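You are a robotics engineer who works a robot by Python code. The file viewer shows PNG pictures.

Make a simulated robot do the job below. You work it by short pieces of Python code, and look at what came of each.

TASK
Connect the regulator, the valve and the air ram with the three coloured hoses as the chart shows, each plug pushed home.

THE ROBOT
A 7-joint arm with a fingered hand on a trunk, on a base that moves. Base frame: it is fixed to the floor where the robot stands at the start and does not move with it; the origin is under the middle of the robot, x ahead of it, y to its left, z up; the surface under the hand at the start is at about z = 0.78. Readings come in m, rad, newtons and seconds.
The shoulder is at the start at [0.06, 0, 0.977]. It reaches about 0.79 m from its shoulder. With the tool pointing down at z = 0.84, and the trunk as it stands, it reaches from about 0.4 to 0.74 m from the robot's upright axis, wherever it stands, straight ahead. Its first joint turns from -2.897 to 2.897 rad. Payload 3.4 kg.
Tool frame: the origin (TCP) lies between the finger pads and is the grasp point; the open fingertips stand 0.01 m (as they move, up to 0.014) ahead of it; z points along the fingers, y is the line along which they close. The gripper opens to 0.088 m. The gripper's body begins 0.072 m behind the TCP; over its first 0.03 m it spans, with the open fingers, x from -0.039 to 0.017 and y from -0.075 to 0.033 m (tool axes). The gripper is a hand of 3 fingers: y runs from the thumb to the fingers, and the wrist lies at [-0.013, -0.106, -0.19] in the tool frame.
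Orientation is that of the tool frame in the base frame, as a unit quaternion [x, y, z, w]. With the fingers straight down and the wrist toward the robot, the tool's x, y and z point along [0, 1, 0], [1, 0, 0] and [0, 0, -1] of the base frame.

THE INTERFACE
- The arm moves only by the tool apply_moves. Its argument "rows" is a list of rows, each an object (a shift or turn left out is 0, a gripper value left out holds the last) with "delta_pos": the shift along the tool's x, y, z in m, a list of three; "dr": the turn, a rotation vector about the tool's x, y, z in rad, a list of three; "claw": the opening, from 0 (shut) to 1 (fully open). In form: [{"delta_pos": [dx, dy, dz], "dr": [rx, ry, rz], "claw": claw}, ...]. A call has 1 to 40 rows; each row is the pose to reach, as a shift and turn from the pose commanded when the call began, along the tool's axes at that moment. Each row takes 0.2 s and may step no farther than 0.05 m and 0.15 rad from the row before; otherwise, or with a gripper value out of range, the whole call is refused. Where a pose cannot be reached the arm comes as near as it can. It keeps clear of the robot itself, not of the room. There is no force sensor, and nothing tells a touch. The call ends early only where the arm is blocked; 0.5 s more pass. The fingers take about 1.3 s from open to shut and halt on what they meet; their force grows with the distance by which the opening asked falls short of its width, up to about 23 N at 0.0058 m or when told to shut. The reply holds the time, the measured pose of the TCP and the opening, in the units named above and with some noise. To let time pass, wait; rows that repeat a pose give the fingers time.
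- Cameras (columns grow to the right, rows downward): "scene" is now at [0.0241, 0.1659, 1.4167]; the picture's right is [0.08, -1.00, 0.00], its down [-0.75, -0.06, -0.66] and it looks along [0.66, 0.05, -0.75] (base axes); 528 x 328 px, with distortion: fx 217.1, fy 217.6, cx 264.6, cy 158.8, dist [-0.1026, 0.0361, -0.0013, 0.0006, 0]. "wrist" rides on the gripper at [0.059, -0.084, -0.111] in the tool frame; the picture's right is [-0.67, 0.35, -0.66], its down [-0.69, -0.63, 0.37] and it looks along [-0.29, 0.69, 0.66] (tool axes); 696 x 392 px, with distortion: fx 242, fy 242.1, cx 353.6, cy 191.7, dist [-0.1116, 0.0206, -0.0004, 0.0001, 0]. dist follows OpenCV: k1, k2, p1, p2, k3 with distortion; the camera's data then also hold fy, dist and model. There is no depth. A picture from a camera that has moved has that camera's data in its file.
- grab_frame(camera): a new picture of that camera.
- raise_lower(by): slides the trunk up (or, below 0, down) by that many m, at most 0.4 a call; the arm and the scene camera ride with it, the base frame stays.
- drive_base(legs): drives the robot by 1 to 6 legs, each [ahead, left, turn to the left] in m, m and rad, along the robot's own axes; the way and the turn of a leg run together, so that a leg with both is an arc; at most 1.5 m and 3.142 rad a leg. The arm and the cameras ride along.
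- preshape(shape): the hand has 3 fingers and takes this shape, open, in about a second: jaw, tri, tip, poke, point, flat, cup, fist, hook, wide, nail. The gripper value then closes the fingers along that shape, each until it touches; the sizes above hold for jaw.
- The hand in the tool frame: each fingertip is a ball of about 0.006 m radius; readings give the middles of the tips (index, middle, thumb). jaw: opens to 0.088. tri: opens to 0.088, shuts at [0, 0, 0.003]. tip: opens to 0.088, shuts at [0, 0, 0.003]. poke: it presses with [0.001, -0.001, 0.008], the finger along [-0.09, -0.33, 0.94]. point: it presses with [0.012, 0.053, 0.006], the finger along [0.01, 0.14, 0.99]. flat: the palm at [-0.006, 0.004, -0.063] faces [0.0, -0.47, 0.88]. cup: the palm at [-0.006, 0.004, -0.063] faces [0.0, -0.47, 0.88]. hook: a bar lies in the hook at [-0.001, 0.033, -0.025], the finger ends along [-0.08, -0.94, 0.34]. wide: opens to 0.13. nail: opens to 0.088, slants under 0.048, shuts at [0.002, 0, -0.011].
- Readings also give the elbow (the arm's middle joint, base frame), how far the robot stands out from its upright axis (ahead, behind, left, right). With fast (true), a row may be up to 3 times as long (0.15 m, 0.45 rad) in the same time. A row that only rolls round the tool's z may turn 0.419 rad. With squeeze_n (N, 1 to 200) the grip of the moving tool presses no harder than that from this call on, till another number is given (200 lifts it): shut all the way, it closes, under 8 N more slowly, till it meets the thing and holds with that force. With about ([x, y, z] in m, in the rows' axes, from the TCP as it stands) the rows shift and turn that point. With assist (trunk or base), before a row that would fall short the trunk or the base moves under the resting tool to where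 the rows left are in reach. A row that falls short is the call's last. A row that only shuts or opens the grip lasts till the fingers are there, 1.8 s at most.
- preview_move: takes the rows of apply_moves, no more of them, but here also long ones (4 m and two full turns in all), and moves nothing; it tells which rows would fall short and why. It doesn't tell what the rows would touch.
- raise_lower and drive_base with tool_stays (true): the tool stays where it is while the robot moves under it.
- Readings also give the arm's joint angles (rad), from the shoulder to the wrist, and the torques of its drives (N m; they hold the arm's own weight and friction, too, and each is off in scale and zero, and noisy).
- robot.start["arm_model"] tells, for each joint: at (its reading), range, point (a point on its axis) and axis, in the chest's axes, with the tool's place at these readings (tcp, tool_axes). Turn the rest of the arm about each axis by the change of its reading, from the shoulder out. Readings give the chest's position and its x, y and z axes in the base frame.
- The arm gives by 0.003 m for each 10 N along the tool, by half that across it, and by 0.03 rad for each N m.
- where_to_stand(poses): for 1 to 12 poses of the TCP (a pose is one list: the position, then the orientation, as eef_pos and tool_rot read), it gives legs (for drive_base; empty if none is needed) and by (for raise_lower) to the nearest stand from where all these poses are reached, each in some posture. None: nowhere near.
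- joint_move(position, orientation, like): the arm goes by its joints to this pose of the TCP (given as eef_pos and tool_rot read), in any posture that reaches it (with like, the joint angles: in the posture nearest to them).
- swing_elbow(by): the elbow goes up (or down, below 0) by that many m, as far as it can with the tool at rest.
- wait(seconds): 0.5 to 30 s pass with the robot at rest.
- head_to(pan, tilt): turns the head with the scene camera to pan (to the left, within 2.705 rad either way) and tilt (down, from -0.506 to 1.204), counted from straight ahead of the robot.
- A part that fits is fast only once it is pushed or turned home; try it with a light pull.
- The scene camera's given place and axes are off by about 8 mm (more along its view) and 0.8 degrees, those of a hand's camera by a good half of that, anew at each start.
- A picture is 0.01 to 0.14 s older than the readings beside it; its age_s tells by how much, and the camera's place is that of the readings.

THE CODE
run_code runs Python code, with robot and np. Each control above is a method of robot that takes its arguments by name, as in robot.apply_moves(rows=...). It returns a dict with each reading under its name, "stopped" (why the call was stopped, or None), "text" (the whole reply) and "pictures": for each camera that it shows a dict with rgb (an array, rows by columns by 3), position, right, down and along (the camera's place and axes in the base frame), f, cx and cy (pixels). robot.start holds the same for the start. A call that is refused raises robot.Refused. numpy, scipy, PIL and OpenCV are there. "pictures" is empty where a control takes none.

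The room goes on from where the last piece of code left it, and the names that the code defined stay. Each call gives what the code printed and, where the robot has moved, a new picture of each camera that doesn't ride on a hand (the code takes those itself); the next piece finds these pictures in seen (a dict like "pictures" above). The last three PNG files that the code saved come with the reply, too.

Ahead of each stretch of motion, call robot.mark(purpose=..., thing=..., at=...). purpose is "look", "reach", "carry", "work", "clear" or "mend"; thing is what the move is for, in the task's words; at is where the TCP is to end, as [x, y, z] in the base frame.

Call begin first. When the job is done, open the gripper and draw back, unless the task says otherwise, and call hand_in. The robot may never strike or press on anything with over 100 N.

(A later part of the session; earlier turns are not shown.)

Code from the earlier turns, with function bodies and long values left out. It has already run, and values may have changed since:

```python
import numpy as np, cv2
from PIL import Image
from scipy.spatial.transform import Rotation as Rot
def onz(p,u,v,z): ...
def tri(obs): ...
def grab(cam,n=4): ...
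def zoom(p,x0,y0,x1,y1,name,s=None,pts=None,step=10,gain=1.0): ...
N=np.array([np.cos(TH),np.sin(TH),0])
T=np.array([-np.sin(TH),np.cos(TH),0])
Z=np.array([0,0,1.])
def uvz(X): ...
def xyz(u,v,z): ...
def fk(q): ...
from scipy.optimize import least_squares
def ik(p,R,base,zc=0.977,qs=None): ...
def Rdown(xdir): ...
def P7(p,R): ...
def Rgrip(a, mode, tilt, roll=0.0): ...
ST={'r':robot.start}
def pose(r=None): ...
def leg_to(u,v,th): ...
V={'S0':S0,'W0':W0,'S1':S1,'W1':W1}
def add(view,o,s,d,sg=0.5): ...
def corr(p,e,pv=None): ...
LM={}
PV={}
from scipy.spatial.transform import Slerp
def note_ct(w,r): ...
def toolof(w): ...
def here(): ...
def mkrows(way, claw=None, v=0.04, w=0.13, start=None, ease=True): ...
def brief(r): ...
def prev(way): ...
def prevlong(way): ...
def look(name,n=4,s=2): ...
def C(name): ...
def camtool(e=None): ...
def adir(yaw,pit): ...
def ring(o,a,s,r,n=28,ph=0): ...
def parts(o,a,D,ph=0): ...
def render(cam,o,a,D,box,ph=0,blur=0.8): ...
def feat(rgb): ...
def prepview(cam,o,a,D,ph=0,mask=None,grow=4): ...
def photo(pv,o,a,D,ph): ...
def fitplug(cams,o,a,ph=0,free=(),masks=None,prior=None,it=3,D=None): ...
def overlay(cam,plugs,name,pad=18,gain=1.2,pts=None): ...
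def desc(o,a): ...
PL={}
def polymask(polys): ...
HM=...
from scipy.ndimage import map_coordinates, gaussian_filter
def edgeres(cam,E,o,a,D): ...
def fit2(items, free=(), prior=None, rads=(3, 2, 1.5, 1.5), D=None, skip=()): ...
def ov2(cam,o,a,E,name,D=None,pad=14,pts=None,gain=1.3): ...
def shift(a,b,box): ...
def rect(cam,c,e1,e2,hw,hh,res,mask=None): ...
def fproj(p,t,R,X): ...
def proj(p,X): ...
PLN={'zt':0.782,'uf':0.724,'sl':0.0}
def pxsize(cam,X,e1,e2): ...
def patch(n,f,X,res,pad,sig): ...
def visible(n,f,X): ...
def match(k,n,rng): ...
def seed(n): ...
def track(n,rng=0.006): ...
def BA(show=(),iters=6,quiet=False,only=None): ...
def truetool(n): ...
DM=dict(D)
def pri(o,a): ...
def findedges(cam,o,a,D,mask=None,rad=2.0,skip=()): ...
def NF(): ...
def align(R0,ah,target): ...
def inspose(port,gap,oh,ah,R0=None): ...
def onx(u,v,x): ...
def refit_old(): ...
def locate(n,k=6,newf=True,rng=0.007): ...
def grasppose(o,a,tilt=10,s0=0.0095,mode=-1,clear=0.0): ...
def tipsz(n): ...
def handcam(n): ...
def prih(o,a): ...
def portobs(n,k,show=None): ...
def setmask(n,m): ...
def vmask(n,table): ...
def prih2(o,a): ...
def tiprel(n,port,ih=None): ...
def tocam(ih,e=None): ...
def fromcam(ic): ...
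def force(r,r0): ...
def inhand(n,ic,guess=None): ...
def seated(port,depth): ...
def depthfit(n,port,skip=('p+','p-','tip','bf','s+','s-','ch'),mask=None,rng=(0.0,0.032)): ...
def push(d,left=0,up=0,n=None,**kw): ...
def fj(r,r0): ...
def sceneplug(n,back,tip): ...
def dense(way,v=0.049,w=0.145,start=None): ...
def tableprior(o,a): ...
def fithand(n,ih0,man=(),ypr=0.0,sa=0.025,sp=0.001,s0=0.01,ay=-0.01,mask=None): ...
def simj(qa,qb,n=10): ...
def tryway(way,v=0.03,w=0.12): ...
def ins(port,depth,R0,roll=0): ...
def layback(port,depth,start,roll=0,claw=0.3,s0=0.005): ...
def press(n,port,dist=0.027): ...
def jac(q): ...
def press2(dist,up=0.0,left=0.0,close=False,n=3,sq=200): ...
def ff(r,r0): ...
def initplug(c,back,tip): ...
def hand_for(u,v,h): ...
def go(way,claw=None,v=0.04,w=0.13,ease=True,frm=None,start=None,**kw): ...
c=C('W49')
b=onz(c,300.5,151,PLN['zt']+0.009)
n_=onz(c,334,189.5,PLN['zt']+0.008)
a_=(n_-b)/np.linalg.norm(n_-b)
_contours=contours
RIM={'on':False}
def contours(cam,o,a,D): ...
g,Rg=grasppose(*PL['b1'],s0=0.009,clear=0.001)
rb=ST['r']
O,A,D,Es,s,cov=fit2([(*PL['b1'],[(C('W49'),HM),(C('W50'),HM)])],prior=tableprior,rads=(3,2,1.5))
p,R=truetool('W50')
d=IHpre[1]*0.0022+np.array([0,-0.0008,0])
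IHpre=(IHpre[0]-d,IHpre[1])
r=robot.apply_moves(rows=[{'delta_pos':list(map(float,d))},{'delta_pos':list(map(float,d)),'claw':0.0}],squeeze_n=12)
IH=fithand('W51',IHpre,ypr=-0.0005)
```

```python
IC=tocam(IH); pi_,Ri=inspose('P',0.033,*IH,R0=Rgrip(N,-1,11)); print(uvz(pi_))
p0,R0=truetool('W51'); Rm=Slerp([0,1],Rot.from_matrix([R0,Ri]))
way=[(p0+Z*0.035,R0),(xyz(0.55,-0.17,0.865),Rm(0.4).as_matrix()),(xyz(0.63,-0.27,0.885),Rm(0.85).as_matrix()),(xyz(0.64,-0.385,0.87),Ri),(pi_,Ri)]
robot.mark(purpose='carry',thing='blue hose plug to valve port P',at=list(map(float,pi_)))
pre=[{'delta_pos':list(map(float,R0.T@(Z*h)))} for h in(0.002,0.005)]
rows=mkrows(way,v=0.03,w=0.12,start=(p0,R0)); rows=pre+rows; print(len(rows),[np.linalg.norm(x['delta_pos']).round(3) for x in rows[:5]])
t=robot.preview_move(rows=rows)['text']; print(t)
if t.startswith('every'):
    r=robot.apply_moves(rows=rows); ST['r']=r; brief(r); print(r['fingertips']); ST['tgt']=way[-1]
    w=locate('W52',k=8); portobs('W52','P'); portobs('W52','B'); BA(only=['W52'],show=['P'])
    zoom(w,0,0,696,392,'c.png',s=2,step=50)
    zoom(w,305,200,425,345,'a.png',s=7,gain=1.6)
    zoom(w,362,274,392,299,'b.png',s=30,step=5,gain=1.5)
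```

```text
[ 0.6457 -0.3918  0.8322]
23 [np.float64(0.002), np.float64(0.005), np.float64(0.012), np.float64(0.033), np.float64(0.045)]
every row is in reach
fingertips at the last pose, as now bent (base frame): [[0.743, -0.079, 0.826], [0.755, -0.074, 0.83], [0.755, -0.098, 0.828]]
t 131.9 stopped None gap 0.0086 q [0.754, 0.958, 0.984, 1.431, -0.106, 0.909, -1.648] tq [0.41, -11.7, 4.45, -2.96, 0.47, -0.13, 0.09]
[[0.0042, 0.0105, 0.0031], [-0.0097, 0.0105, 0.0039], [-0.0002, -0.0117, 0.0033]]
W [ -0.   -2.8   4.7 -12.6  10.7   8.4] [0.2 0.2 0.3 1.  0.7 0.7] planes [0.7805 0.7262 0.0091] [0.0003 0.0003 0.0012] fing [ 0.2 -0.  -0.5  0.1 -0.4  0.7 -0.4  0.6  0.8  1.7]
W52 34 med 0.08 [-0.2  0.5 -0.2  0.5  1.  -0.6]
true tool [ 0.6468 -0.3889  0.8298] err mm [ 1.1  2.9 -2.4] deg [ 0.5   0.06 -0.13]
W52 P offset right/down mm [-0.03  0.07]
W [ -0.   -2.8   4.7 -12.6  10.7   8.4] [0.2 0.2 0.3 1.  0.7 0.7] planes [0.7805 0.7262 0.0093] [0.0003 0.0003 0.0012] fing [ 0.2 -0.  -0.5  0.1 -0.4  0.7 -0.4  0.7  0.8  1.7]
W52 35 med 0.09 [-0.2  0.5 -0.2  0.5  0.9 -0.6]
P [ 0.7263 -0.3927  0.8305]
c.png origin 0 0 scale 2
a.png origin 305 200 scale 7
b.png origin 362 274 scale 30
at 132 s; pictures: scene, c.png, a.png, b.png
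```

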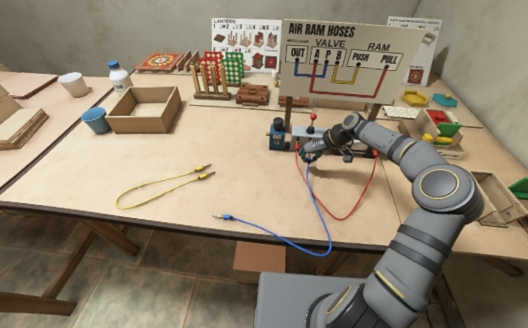

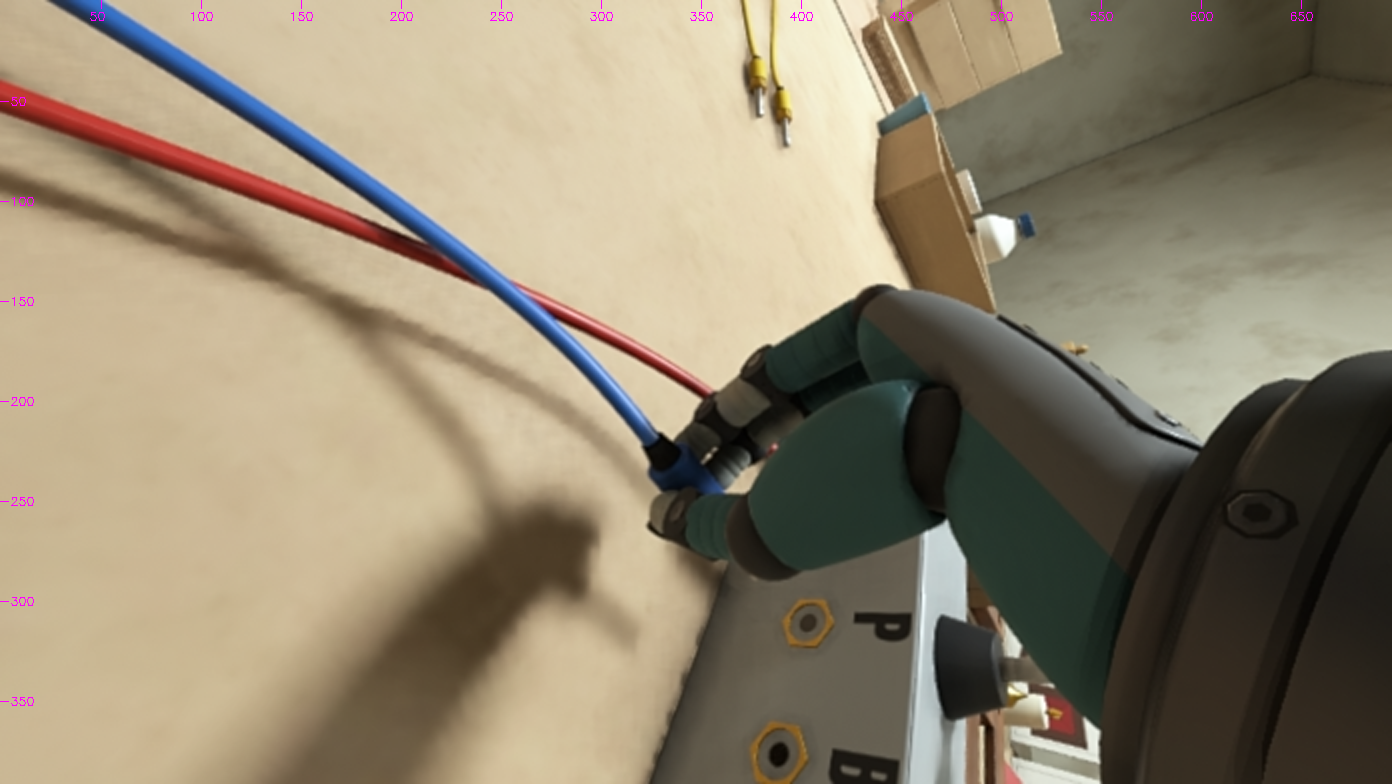

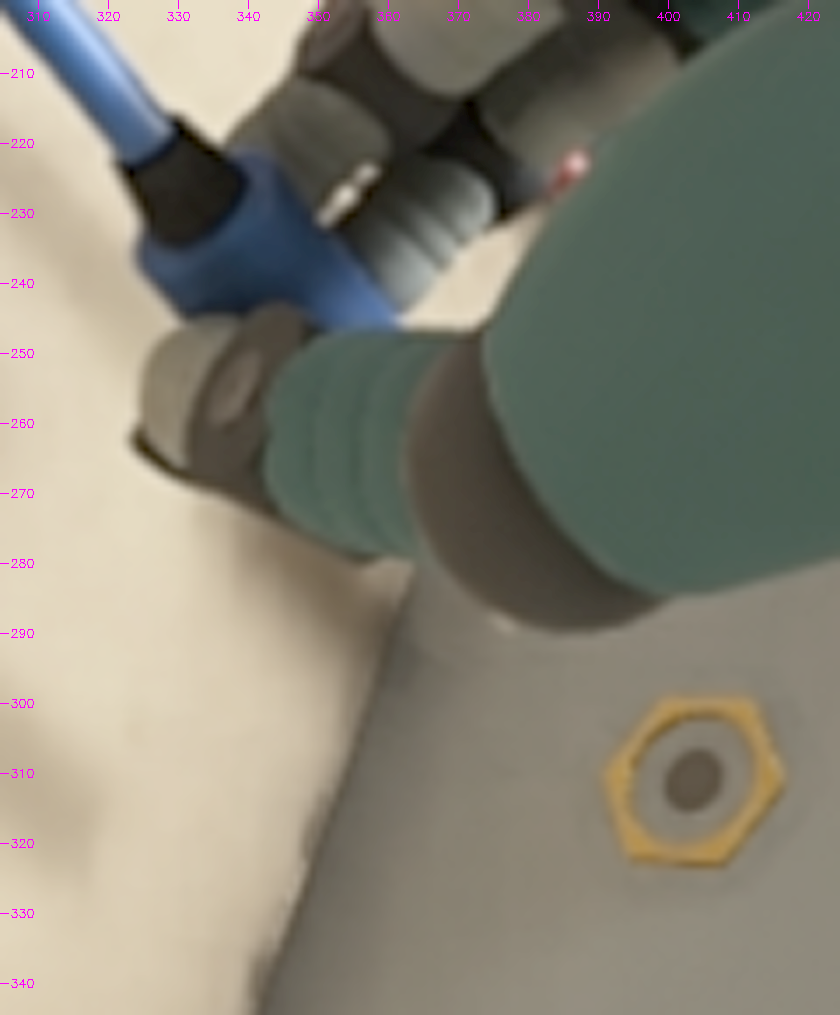

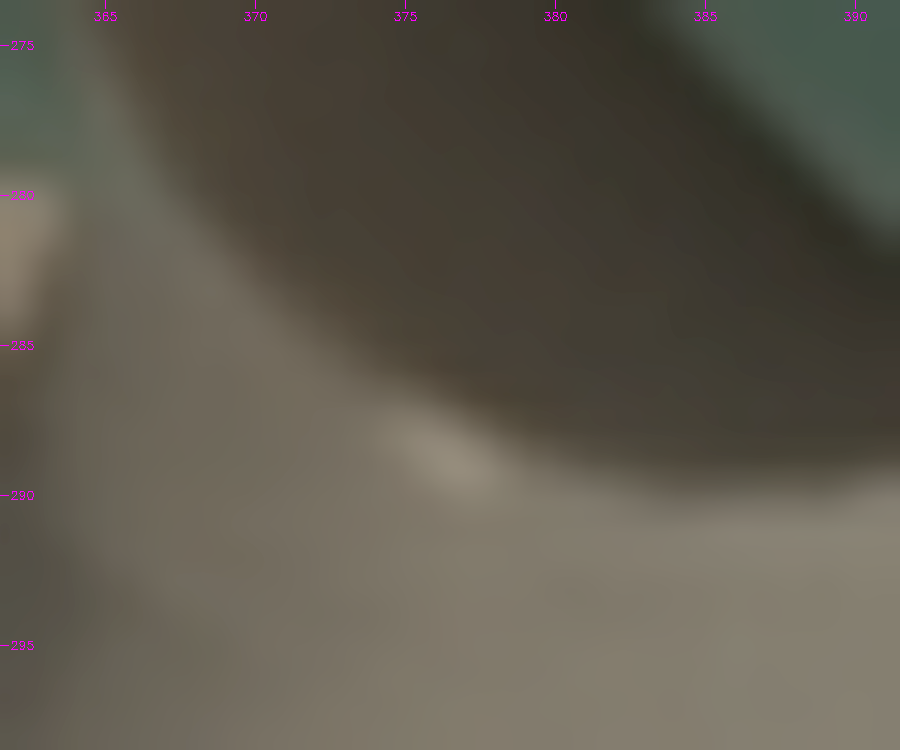

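```python
RIM['on']=False
IH=fithand('W52',fromcam(IC),man=[('p+',(375.4,289.4)),('p+',(374.2,288.0)),('tip',(379.3,291.2))],ypr=-0.0007,ay=-0.01,sa=0.025,sp=0.0007); IC=tocam(IH); tip=tiprel('W52','P')
def pinshadow(n,tip,name='b.png'):
    c0=uvz(tip); cen=xyz(c0[0]-0.012,c0[1]-0.03,PLN['zt']); res=0.0002
    im,_=rect(C(n),cen,-T,-N,0.025,0.025,res); g=im.mean(-1); out=[]
    for du in (-0.018,-0.014,-0.010,-0.006):
        j=int(125-(du+0.012)/res); pr=gaussian_filter(g[j-10:j+10].mean(0),3); x=np.arange(len(pr))
        f=lambda q:(q[0]+q[1]*(x-125)-q[2]*np.exp(-0.5*((x-q[3])/q[4])**2)-pr)[40:-40]
        q=least_squares(f,[pr.max(),0,20,40+np.argmin(pr[40:-40]),18]).x; out.append(round(float((c0[1]-0.03-(q[3]-125)*res-c0[1])*1000),1))
    print(n,'tip',c0,'shadow offset mm',out,'ratio',round(np.mean(out[1:])/1000/(c0[2]-PLN['zt']),3)); Image.fromarray(np.clip((im-60)*1.6,0,255).astype(np.uint8)).save(name)
def tipw(n,ih): p,R=truetool(n); return p+R@(ih[0]+ih[1]*DM['L'])
pinshadow('W12',tipw('W12',fromcam(tocam((np.array([0.0106,-0.001,-0.0011]),np.array([-0.9783,-0.0081,0.2068])),np.array([0.2,-1.5,4.8,-6.4,8.6,3.6])*1e-3))))
pinshadow('W36',tipw('W36',fromcam(tocam((np.array([0.0089,-0.0006,-0.0003]),np.array([-0.9733,-0.0999,0.2069])),np.array([0,-2.4,5.2,-10.8,10,7.3])*1e-3))))
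pinshadow('W52',tip)
```

```text
[ 0.0108 -0.0002 -0.0004] [-0.981  -0.0394  0.1898] tip [-0.0463 -0.0025  0.0107] [0.31 0.44 0.6  0.22 0.37]
a.png origin 308 203 scale 8
tip - port (in,left,up) mm [-32.    0.5  -2.6] axis yaw,pitch deg [-2.4 -0.2]
W12 tip [ 0.6868 -0.3448  0.8332] shadow offset mm [-27.4, -27.4, -27.4, -27.3] ratio -0.519
W36 tip [ 0.6888 -0.652   0.8301] shadow offset mm [-59.2, -53.7, -51.6, -49.0] ratio -1.037
W52 tip [ 0.6942 -0.3919  0.828 ] shadow offset mm [-25.7, -25.8, -26.1, -26.3] ratio -0.55
at 132 s; pictures: a.png, b.png
```

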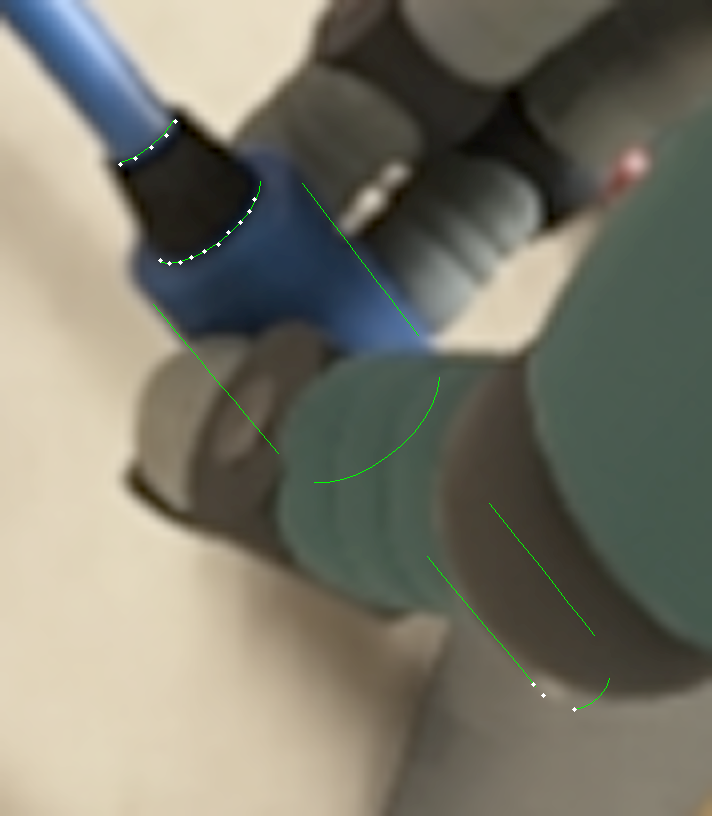

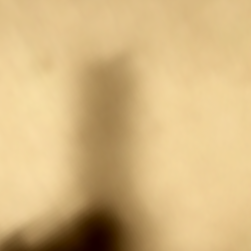

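```python
p0,R0=truetool('W52'); pi_,Ri=inspose('P',0.005,*IH,R0=R0)
robot.mark(purpose='work',thing='blue hose plug into valve port P',at=list(map(float,pi_+NF()*0.033)))
r=go([(pi_,Ri)],v=0.009,w=0.04,frm='W52')
w=locate('W53',k=8,newf=False); portobs('W53','B'); BA(quiet=True); IH=fromcam(IC); tiprel('W53','P')
zoom(w,362,272,402,307,'b.png',s=24,step=5,gain=1.5,pts=proj(C('W53'),[LM['P']]))
ov2(handcam('W53'),*IH,[],'a.png',gain=1.6)
```

```text
t 133.0 stopped None gap 0.0082 q [0.654, 1.045, 0.956, 1.218, -0.134, 1.028, -1.682] tq [0.06, -12.47, 4.29, -3.56, 0.46, -0.07, 0.03]
4 rows; tips [[0.0063, 0.0099, 0.0028], [-0.0097, 0.0105, 0.0039], [-0.0002, -0.0117, 0.0033]]
W [ -0.   -2.8   4.7 -12.6  10.7   8.5] [0.2 0.2 0.3 1.  0.7 0.7] planes [0.7805 0.7262 0.0091] [0.0003 0.0003 0.0012] fing [ 0.2 -0.  -0.5  0.1 -0.3  0.7 -0.3  0.7  0.9  1.7]
W53 34 med 0.09 [-0.5 -0.3 -0.4 -0.8  2.1 -0.4]
true tool [ 0.6732 -0.392   0.832 ] err mm [-0.5 -0.4 -0.2] deg [ 0.07 -0.06  0.06]
W53 B offset right/down mm [0.09 0.22]
tip - port (in,left,up) mm [-5.6 -0.4 -0.1] axis yaw,pitch deg [0.1 0.1]
b.png origin 362 272 scale 24
a.png origin 308 203 scale 8
at 133 s; pictures: scene, b.png, a.png
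```

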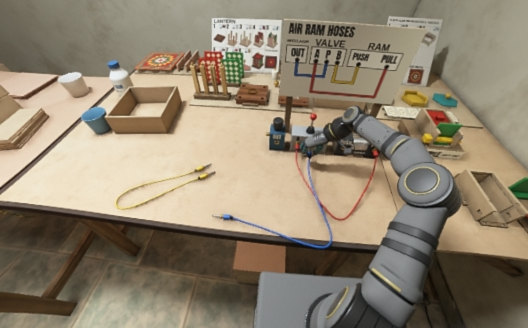

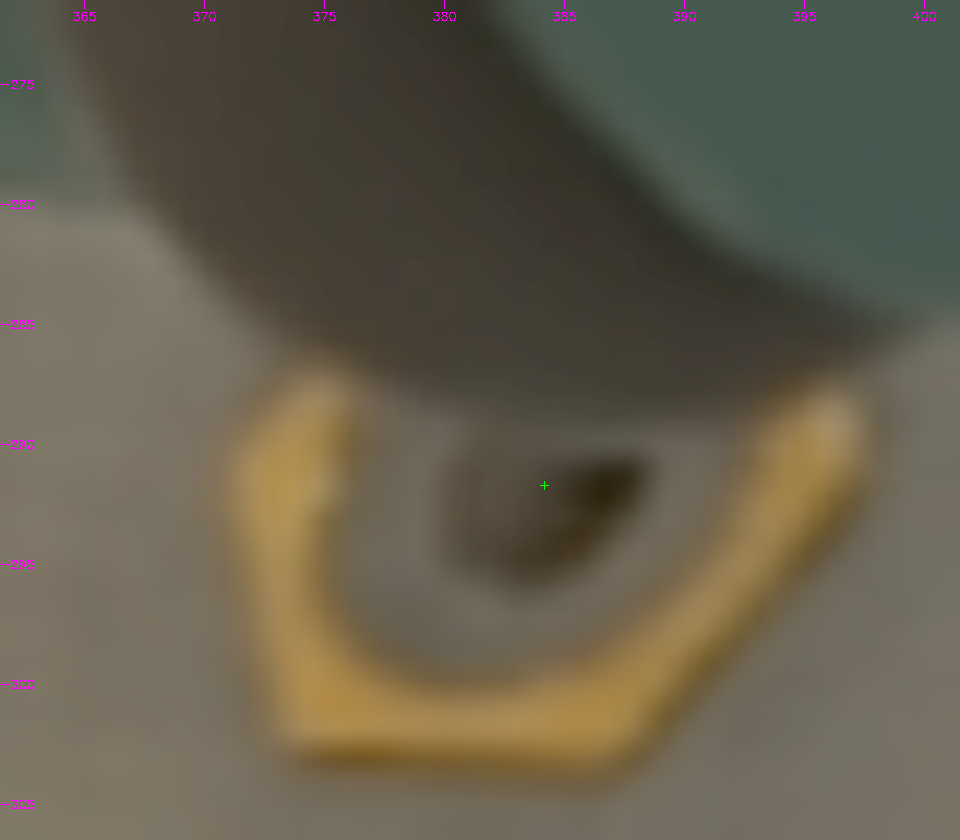

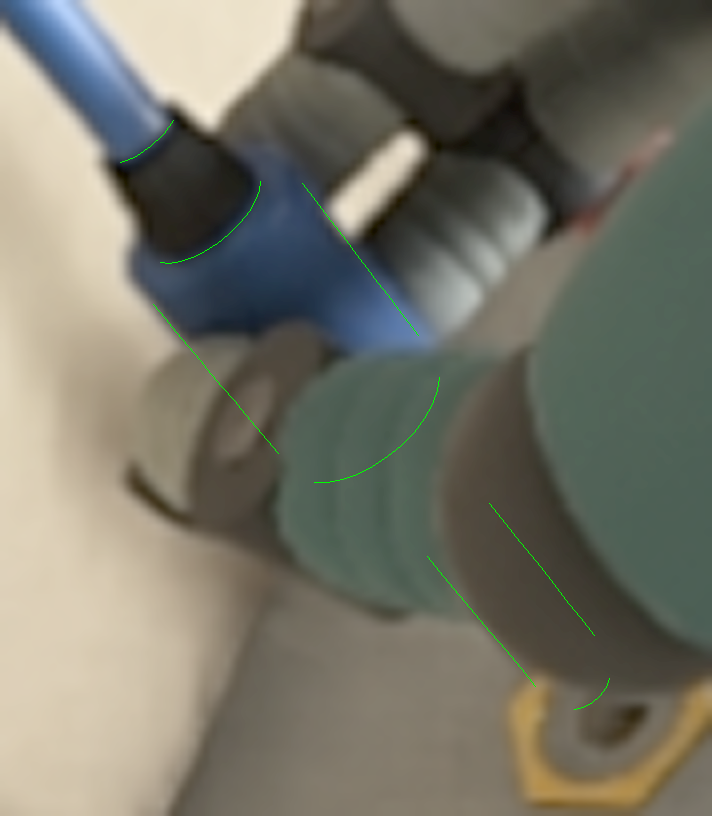

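```python
w=look('W53',16)
def enh(w,box,name,lo,hi,s=26,pts=None):
    q=dict(w); q['rgb']=np.clip((w['rgb'].astype(float)-lo)/(hi-lo)*255,0,255).astype(np.uint8); zoom(q,*box,name,s=s,step=5,pts=pts)
enh(w,(364,274,400,304),'a.png',25,115)
tip=tiprel('W53','P'); pinshadow('W53',tip,'c.png')
print(shift(V['W52']['rgb'],w['rgb'],(321,214,338,237)))
im,_=rect(C('W53'),xyz(0.70,-0.42,PLN['zt']),-T,-N,0.04,0.035,0.0001); Image.fromarray(np.clip((im-60)*1.6,0,255).astype(np.uint8)).save('b.png')
```

```text
a.png origin 364 274 scale 26
tip - port (in,left,up) mm [-5.6 -0.4 -0.1] axis yaw,pitch deg [0.1 0.1]
W53 tip [ 0.7207 -0.393   0.8304] shadow offset mm [-28.1, -27.8, -27.7, -27.7] ratio -0.556
[-0.3045 -0.2497]
at 133 s; pictures: a.png, c.png, b.png
```

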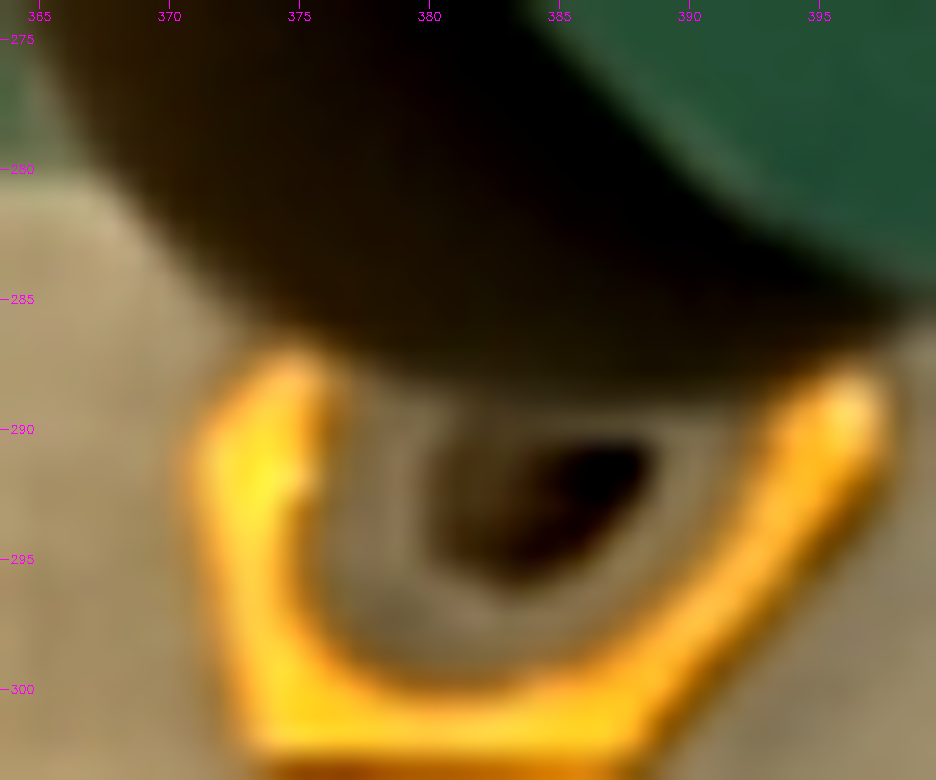

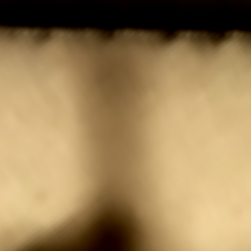

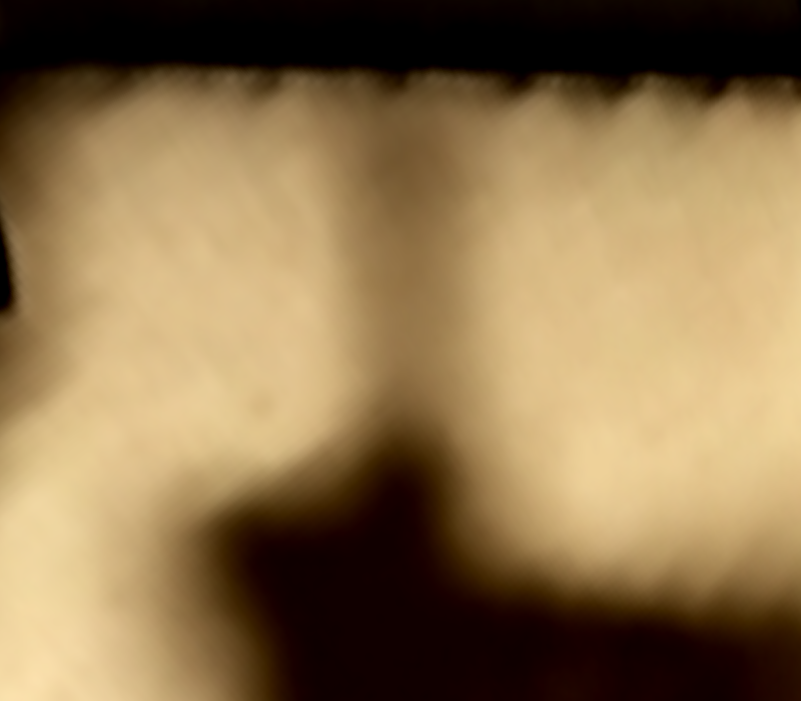

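```python
rb=ST['r']; p0,R0=truetool('W53')
way=[ins('P',-0.002,R0),ins('P',0.006,R0),ins('P',0.0185,R0)]; way=[(p-Z*0.0005,R) for p,R in way]
r=go(way,v=0.005,w=0.04,frm='W53',ease=False); force(r,rb)
w=locate('W54',k=4,newf=False); depthfit('W54','P')
ov2(C('W54'),*ST['fit'],ST['E'],'a.png',gain=1.6,pad=25)
```

```text
t 134.4 stopped None gap 0.0083 q [0.562, 1.121, 0.93, 1.028, -0.15, 1.112, -1.684] tq [0.93, -14.11, 3.73, -5.29, 0.21, -1.16, -0.1]
5 rows; tips [[0.0051, 0.0108, 0.003], [-0.0105, 0.0099, 0.0025], [0.0018, -0.0112, 0.0029]]
force by the tool (in,left,up) N [ 4.9 -1.3  0.3] dtq [ 0.87 -1.64 -0.56 -1.73 -0.25 -1.09 -0.13]
W [ -0.1  -2.9   4.7 -12.7  10.7   8.4] [0.2 0.2 0.3 0.9 0.7 0.7] planes [0.7805 0.7262 0.0092] [0.0003 0.0002 0.0012] fing [ 0.3  0.  -0.4  0.2 -0.3  0.7 -0.3  0.7  0.9  1.8]
W54 30 med 0.09 [-1.   0.1  0.3  0.4  0.6  0.5]
true tool [ 0.6955 -0.3927  0.8328] err mm [-1.8 -0.9  1. ] deg [ 0.03 -0.09  0.27]
W54 P edges 12 depth mm 15.6 rear off axis mm -0.5
a.png origin 295 190 scale 6
at 134 s; pictures: scene, a.png
```

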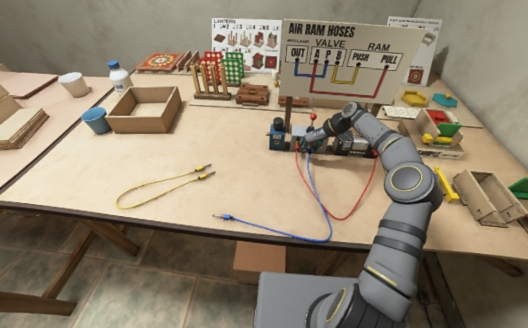

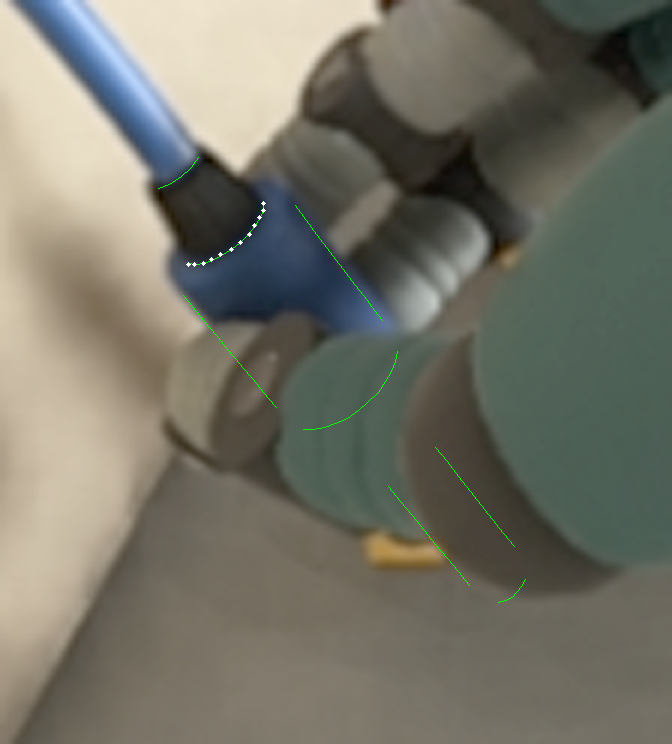

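```python
import inspect
print(way[-1]); print(ST['r']['text'])
from PIL import Image
w=grab('wrist',4); Image.fromarray(np.clip(w['rgb'],0,255).astype('uint8')).resize((1392,784),Image.BICUBIC).save('a.png')
S=grab('scene',4); Image.fromarray(np.clip(S['rgb'],0,255).astype('uint8')).resize((1584,984),Image.BICUBIC).save('b.png')
```

```text
(array([ 0.7967, -0.0701,  0.8318]), array([[-0.883 , -0.4387,  0.1669],
       [-0.4291,  0.8986,  0.0921],
       [-0.1903,  0.0097, -0.9817]]))
clock: 134.4
eef_pos: [0.7949, -0.0701, 0.8338]
tool_rot: [-0.227, 0.969, 0.026, 0.092]
finger_gap: 0.0083
shape: jaw
fingertips: [[0.0051, 0.0108, 0.003], [-0.0105, 0.0099, 0.0025], [0.0018, -0.0112, 0.0029]]
joint angles: [0.562, 1.121, 0.93, 1.028, -0.15, 1.112, -1.684]
joint torques: [0.93, -14.11, 3.73, -5.29, 0.21, -1.16, -0.1]
elbow: [0.563, -0.345, 1.0756]
joints allow a turn about the tool's z of: [3.665, -0.349]
trunk travel left (down, up): [-0.449, 0.141]
robot x, y, heading: [0.2637, -0.3655, 0.436]
stands out: [0.633, 0.277, 0.268, 0.277]
chest position: [0.2633, -0.3662, 0.9757]
chest axes: [[0.9075, 0.4201, 0.0004], [-0.4201, 0.9075, -0.0005], [-0.0005, 0.0003, 1.0]]
head pan, tilt: [0.082, 0.852]
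at 134 s; pictures: a.png, b.png
```

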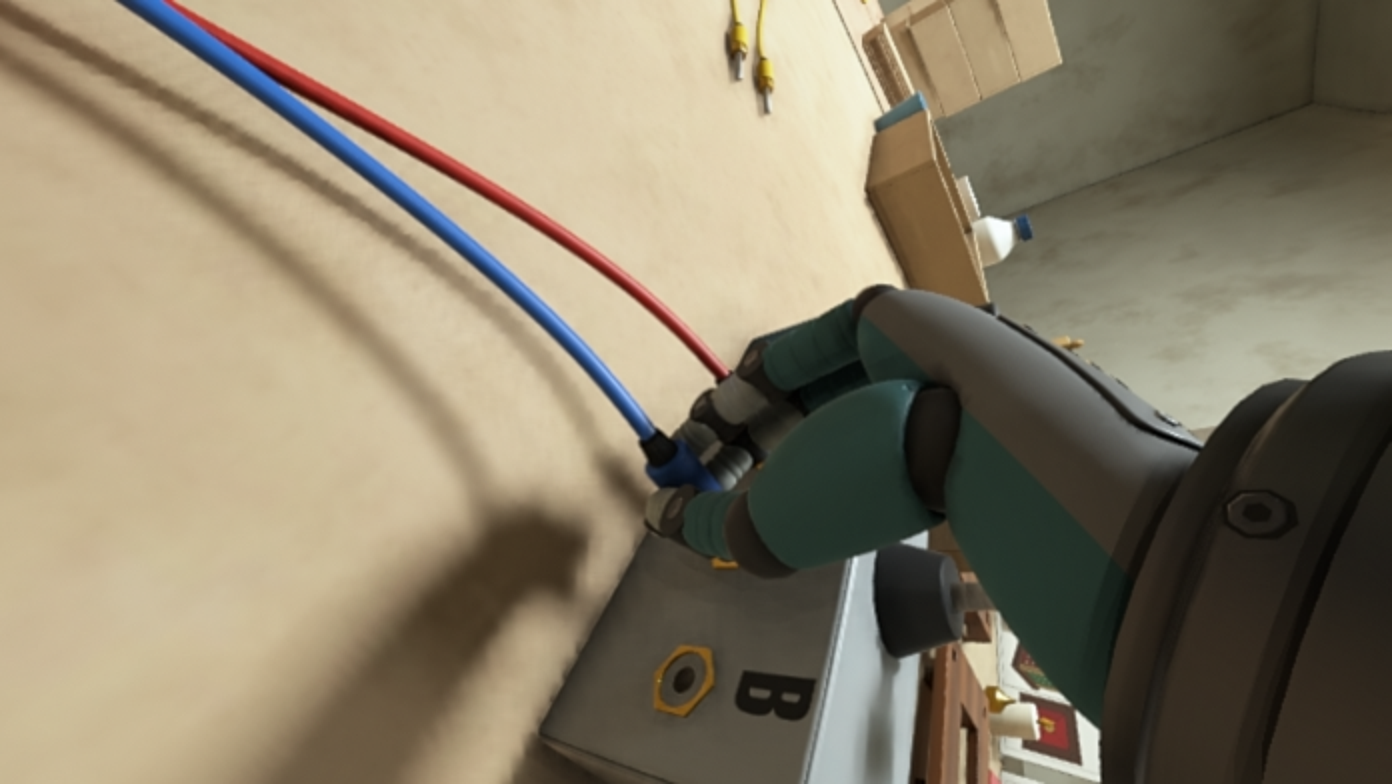

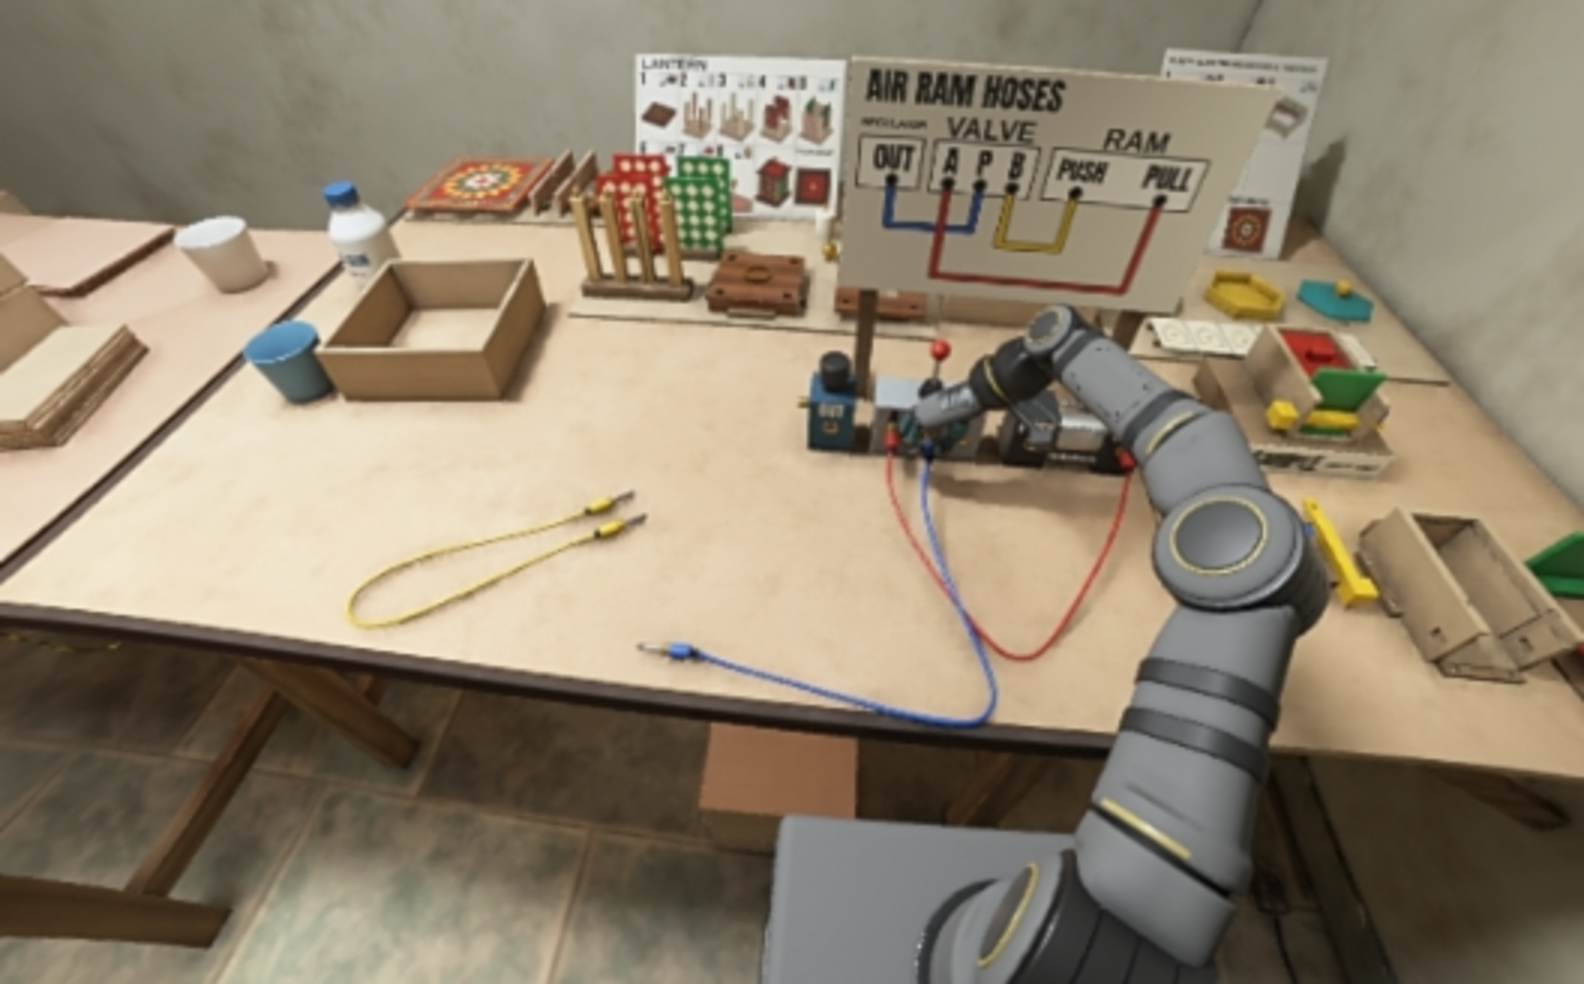

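```python
def layback(port,depth,start,roll=0,claw=0.3,s0=0.0035,dz=0.0004):
    o_,a_=seated(port,depth); Rp=Rgrip(NF(),-1,58,roll); pp=o_+a_*s0-Rp[:,2]*0.003+Z*dz
    rows=mkrows([(pp,Rp)],claw=claw,w=0.12,start=start)
    t=robot.preview_move(rows=rows)['text']; print(t.split('\n')[0])
    if not t.startswith('every'): return
    robot.mark(purpose='work',thing=ST['thing'],at=list(map(float,pp)))
    r=robot.apply_moves(rows=[{'claw':claw}]+rows); ST['r']=r; brief(r); ST['tgt']=(pp,Rp); return r
def tcprel(n,port):
    p,R=truetool(n); d=p-LM[port]; nf=NF(); tf=np.cross(Z,nf); v=np.array([d@nf,d@tf,d[2]]); print('TCP - port (in,left,up) mm',(v*1000).round(1))
    for nm,f in zip(('index','middle','thumb'),V[n]['r']['fingertips']):
        d=p+R@np.array(f)-LM[port]; print('  ',nm,(np.array([d@nf,d@tf,d[2]])*1000).round(1))
    return v
def showw(n,name='a.png'): Image.fromarray(V[n]['rgb']).resize((1392,784),Image.BICUBIC).save(name)
ST['thing']='blue hose plug in valve port P'
rb=layback('P',0.0156,way[-1],roll=4,claw=0.28)
locate('W55'); tcprel('W55','P'); d=depthfit('W55','P',skip=('p+','p-','tip'),mask=HM); showw('W55'); ov2(C('W55'),*ST['fit'],ST['E'],'b.png',pad=40)
```

```text
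every row is in reach
t 137.8 stopped None gap 0.0219 q [1.171, 1.288, 1.281, 1.908, -0.288, 0.075, -2.279] tq [0.79, -8.81, 6.42, -0.72, 0.14, -0.25, 0.03]
W [ -0.1  -2.9   4.7 -12.9  10.8   8.5] [0.2 0.2 0.3 0.9 0.7 0.7] planes [0.7805 0.7262 0.0087] [0.0003 0.0002 0.0013] fing [ 0.3 -0.  -0.4  0.1 -0.3  0.7 -0.3  0.6  0.9  1.7]
W55 2 med 0.12 [ 0.2  0.5 -0.1  0.5  0.8  0. ]
true tool [ 0.6859 -0.393   0.8329] err mm [ 1.2 -0.6  0.4] deg [-0.03  0.02  0.09]
TCP - port (in,left,up) mm [-40.4  -0.6   2.4]
   index [-40.7  17.7  -1.9]
   middle [-31.8  16.6   9.9]
   thumb [-37.9 -19.8  -1.2]
W55 P edges 37 depth mm 16.0 rear off axis mm -0.4
b.png origin 285 190 scale 6
at 138 s; pictures: scene, a.png, b.png
```

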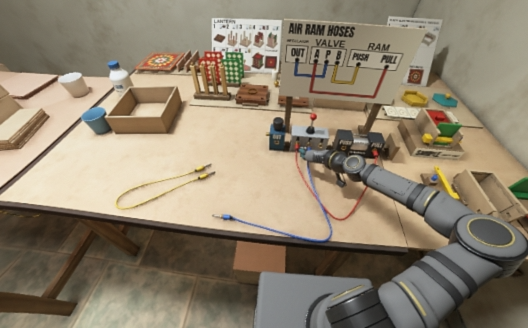

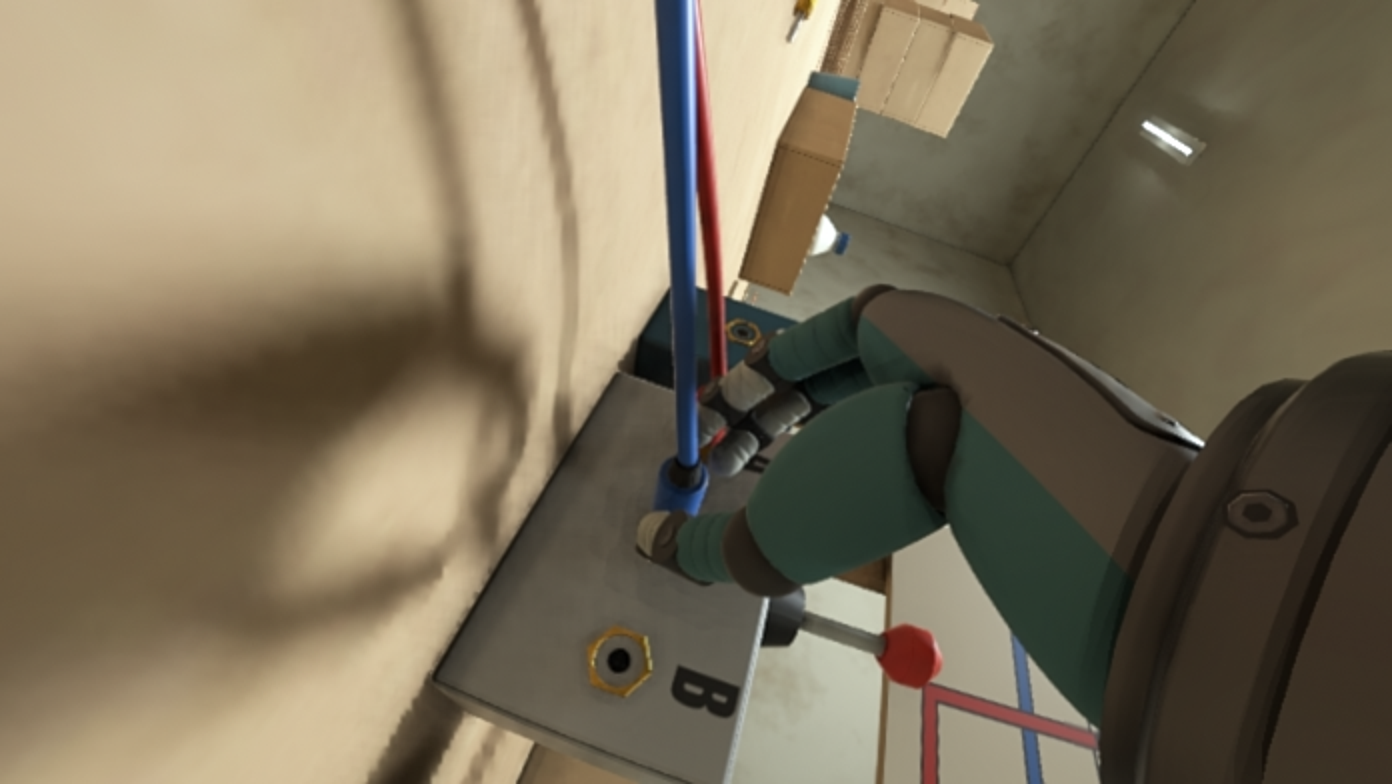

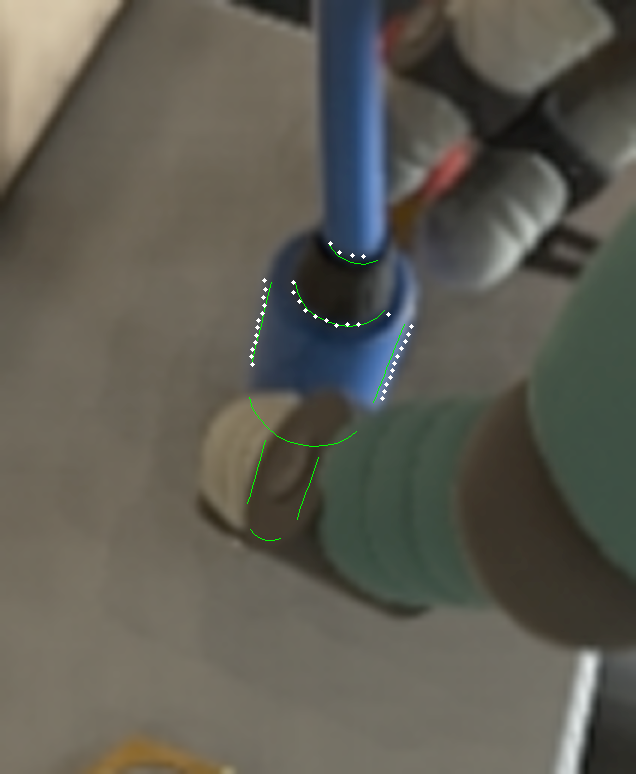

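```python
def press3(dist,pre=(0,0,0),up=0.0,n=3,sq=200):
    # pre: (in,left,up) small correction made while the fingers start to close
    p,R=here(); P0=R.T@(NF()*pre[0]+T*pre[1]+Z*pre[2]); D=R.T@(NF()*dist+Z*up)
    f=lambda x:list(map(float,x))
    rows=[{'delta_pos':f(P0),'claw':0.2},{'delta_pos':f(P0),'claw':0.0}]+[{'delta_pos':f(P0+D*(i+1)/n)} for i in range(n)]
    robot.mark(purpose='work',thing=ST['thing'],at=f(p+R@(P0+D)))
    r=robot.apply_moves(rows=rows,squeeze_n=sq); ST['r']=r; brief(r); print(r['fingertips']); ST.pop('tgt',None); ff(r,rb); return r
r=press3(0.014,pre=(-0.001,0.0004,0),up=0.0008)
r=press2(0.004,n=2)
locate('W56'); tcprel('W56','P'); d=depthfit('W56','P',skip=('p+','p-','tip'),mask=HM); ov2(C('W56'),*ST['fit'],ST['E'],'b.png',pad=40)
```

```text
t 139.8 stopped None gap 0.0068 q [1.145, 1.292, 1.281, 1.864, -0.288, 0.101, -2.271] tq [0.34, -9.63, 7.92, -4.17, -0.11, -2.03, -0.24]
[[0.0039, 0.0119, 0.005], [-0.009, -0.0013, -0.0009], [0.0008, -0.0083, 0.0005]]
F (in,left,up) [13.6  2.  -0.7]
t 140.7 stopped None gap 0.0059 q [1.136, 1.292, 1.281, 1.848, -0.286, 0.11, -2.267] tq [-0.63, -9.56, 7.88, -5.63, -0.14, -2.46, -0.26]
[[0.007, 0.0124, 0.0039], [-0.0086, 0.0009, -0.0006], [-0.0007, -0.0072, 0.0011]]
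F (in,left,up) [21.4  4.1 -3.5]
W [ -0.1  -2.9   4.7 -13.1  10.8   8.6] [0.2 0.2 0.3 0.9 0.7 0.7] planes [0.7805 0.7262 0.0082] [0.0003 0.0002 0.0012] fing [ 0.3 -0.  -0.4  0.1 -0.3  0.6 -0.3  0.6  0.9  1.7]
W56 1 med 0.02 [-0.3  0.3  0.5  0.9 -1.4  1.3]
TCP - port (in,left,up) mm [-32.5  -1.9   5.1]
   index [-33.   11.1  -2. ]
   middle [-28.4  -1.5  12.7]
   thumb [-31.2  -9.    4.5]
W56 P edges 30 depth mm 15.6 rear off axis mm -0.5
b.png origin 284 178 scale 6
at 141 s; pictures: scene, b.png
```

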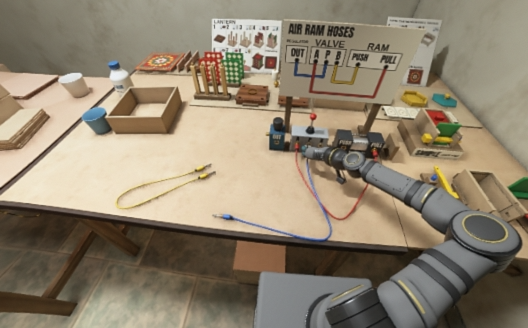

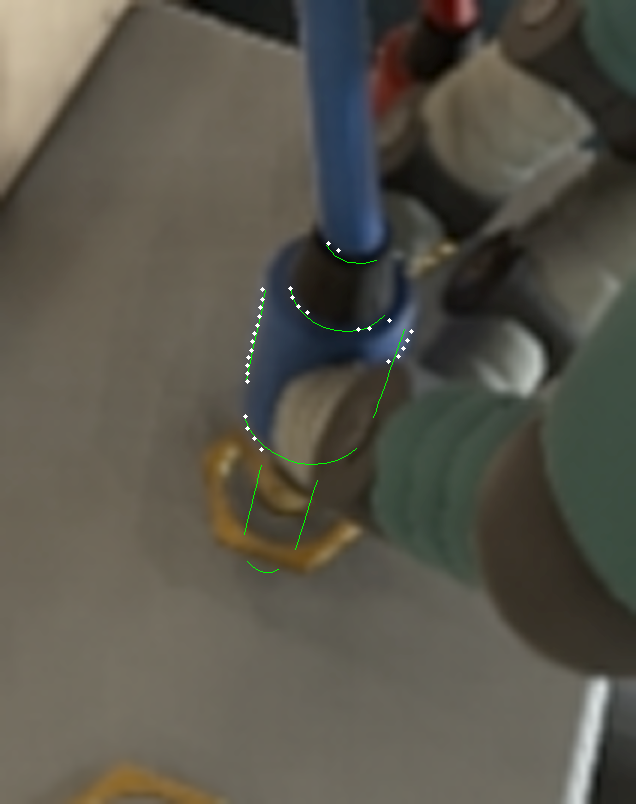

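```python
robot.mark(purpose='work',thing=ST['thing'],at=list(map(float,LM['P']-NF()*0.024)))
r=press2(0.005,left=-0.001,n=2)
locate('W57'); tcprel('W57','P'); d=depthfit('W57','P',skip=('p+','p-','tip'),mask=HM); ov2(C('W57'),*ST['fit'],ST['E'],'b.png',pad=40)
```

```text
t 141.6 stopped None gap 0.0035 q [1.114, 1.293, 1.283, 1.815, -0.286, 0.117, -2.264] tq [1.17, -7.94, 0.6, -3.02, -0.02, -0.82, 0.04]
[[0.0063, 0.0092, 0.0033], [-0.0097, 0.0023, 0.0016], [-0.0013, -0.0038, -0.0006]]
F (in,left,up) [ 12.3   0.  -13.8]
W [ -0.1  -2.9   4.7 -13.1  10.7   8.6] [0.2 0.2 0.3 0.9 0.7 0.7] planes [0.7805 0.7262 0.0082] [0.0003 0.0002 0.0012] fing [ 0.3 -0.  -0.4  0.1 -0.3  0.7 -0.3  0.6  0.9  1.7]
W57 1 med 0.02 [-0.3  0.5 -0.3 -0.6  0.5  1.7]
TCP - port (in,left,up) mm [-21.9  -0.5   9.7]
   index [-22.4   9.2   3.3]
   middle [-15.4   1.3  17.2]
   thumb [-21.7  -4.4  10.8]
W57 P edges 47 depth mm 18.5 rear off axis mm -0.8
b.png origin 277 168 scale 6
at 142 s; pictures: scene, b.png
```

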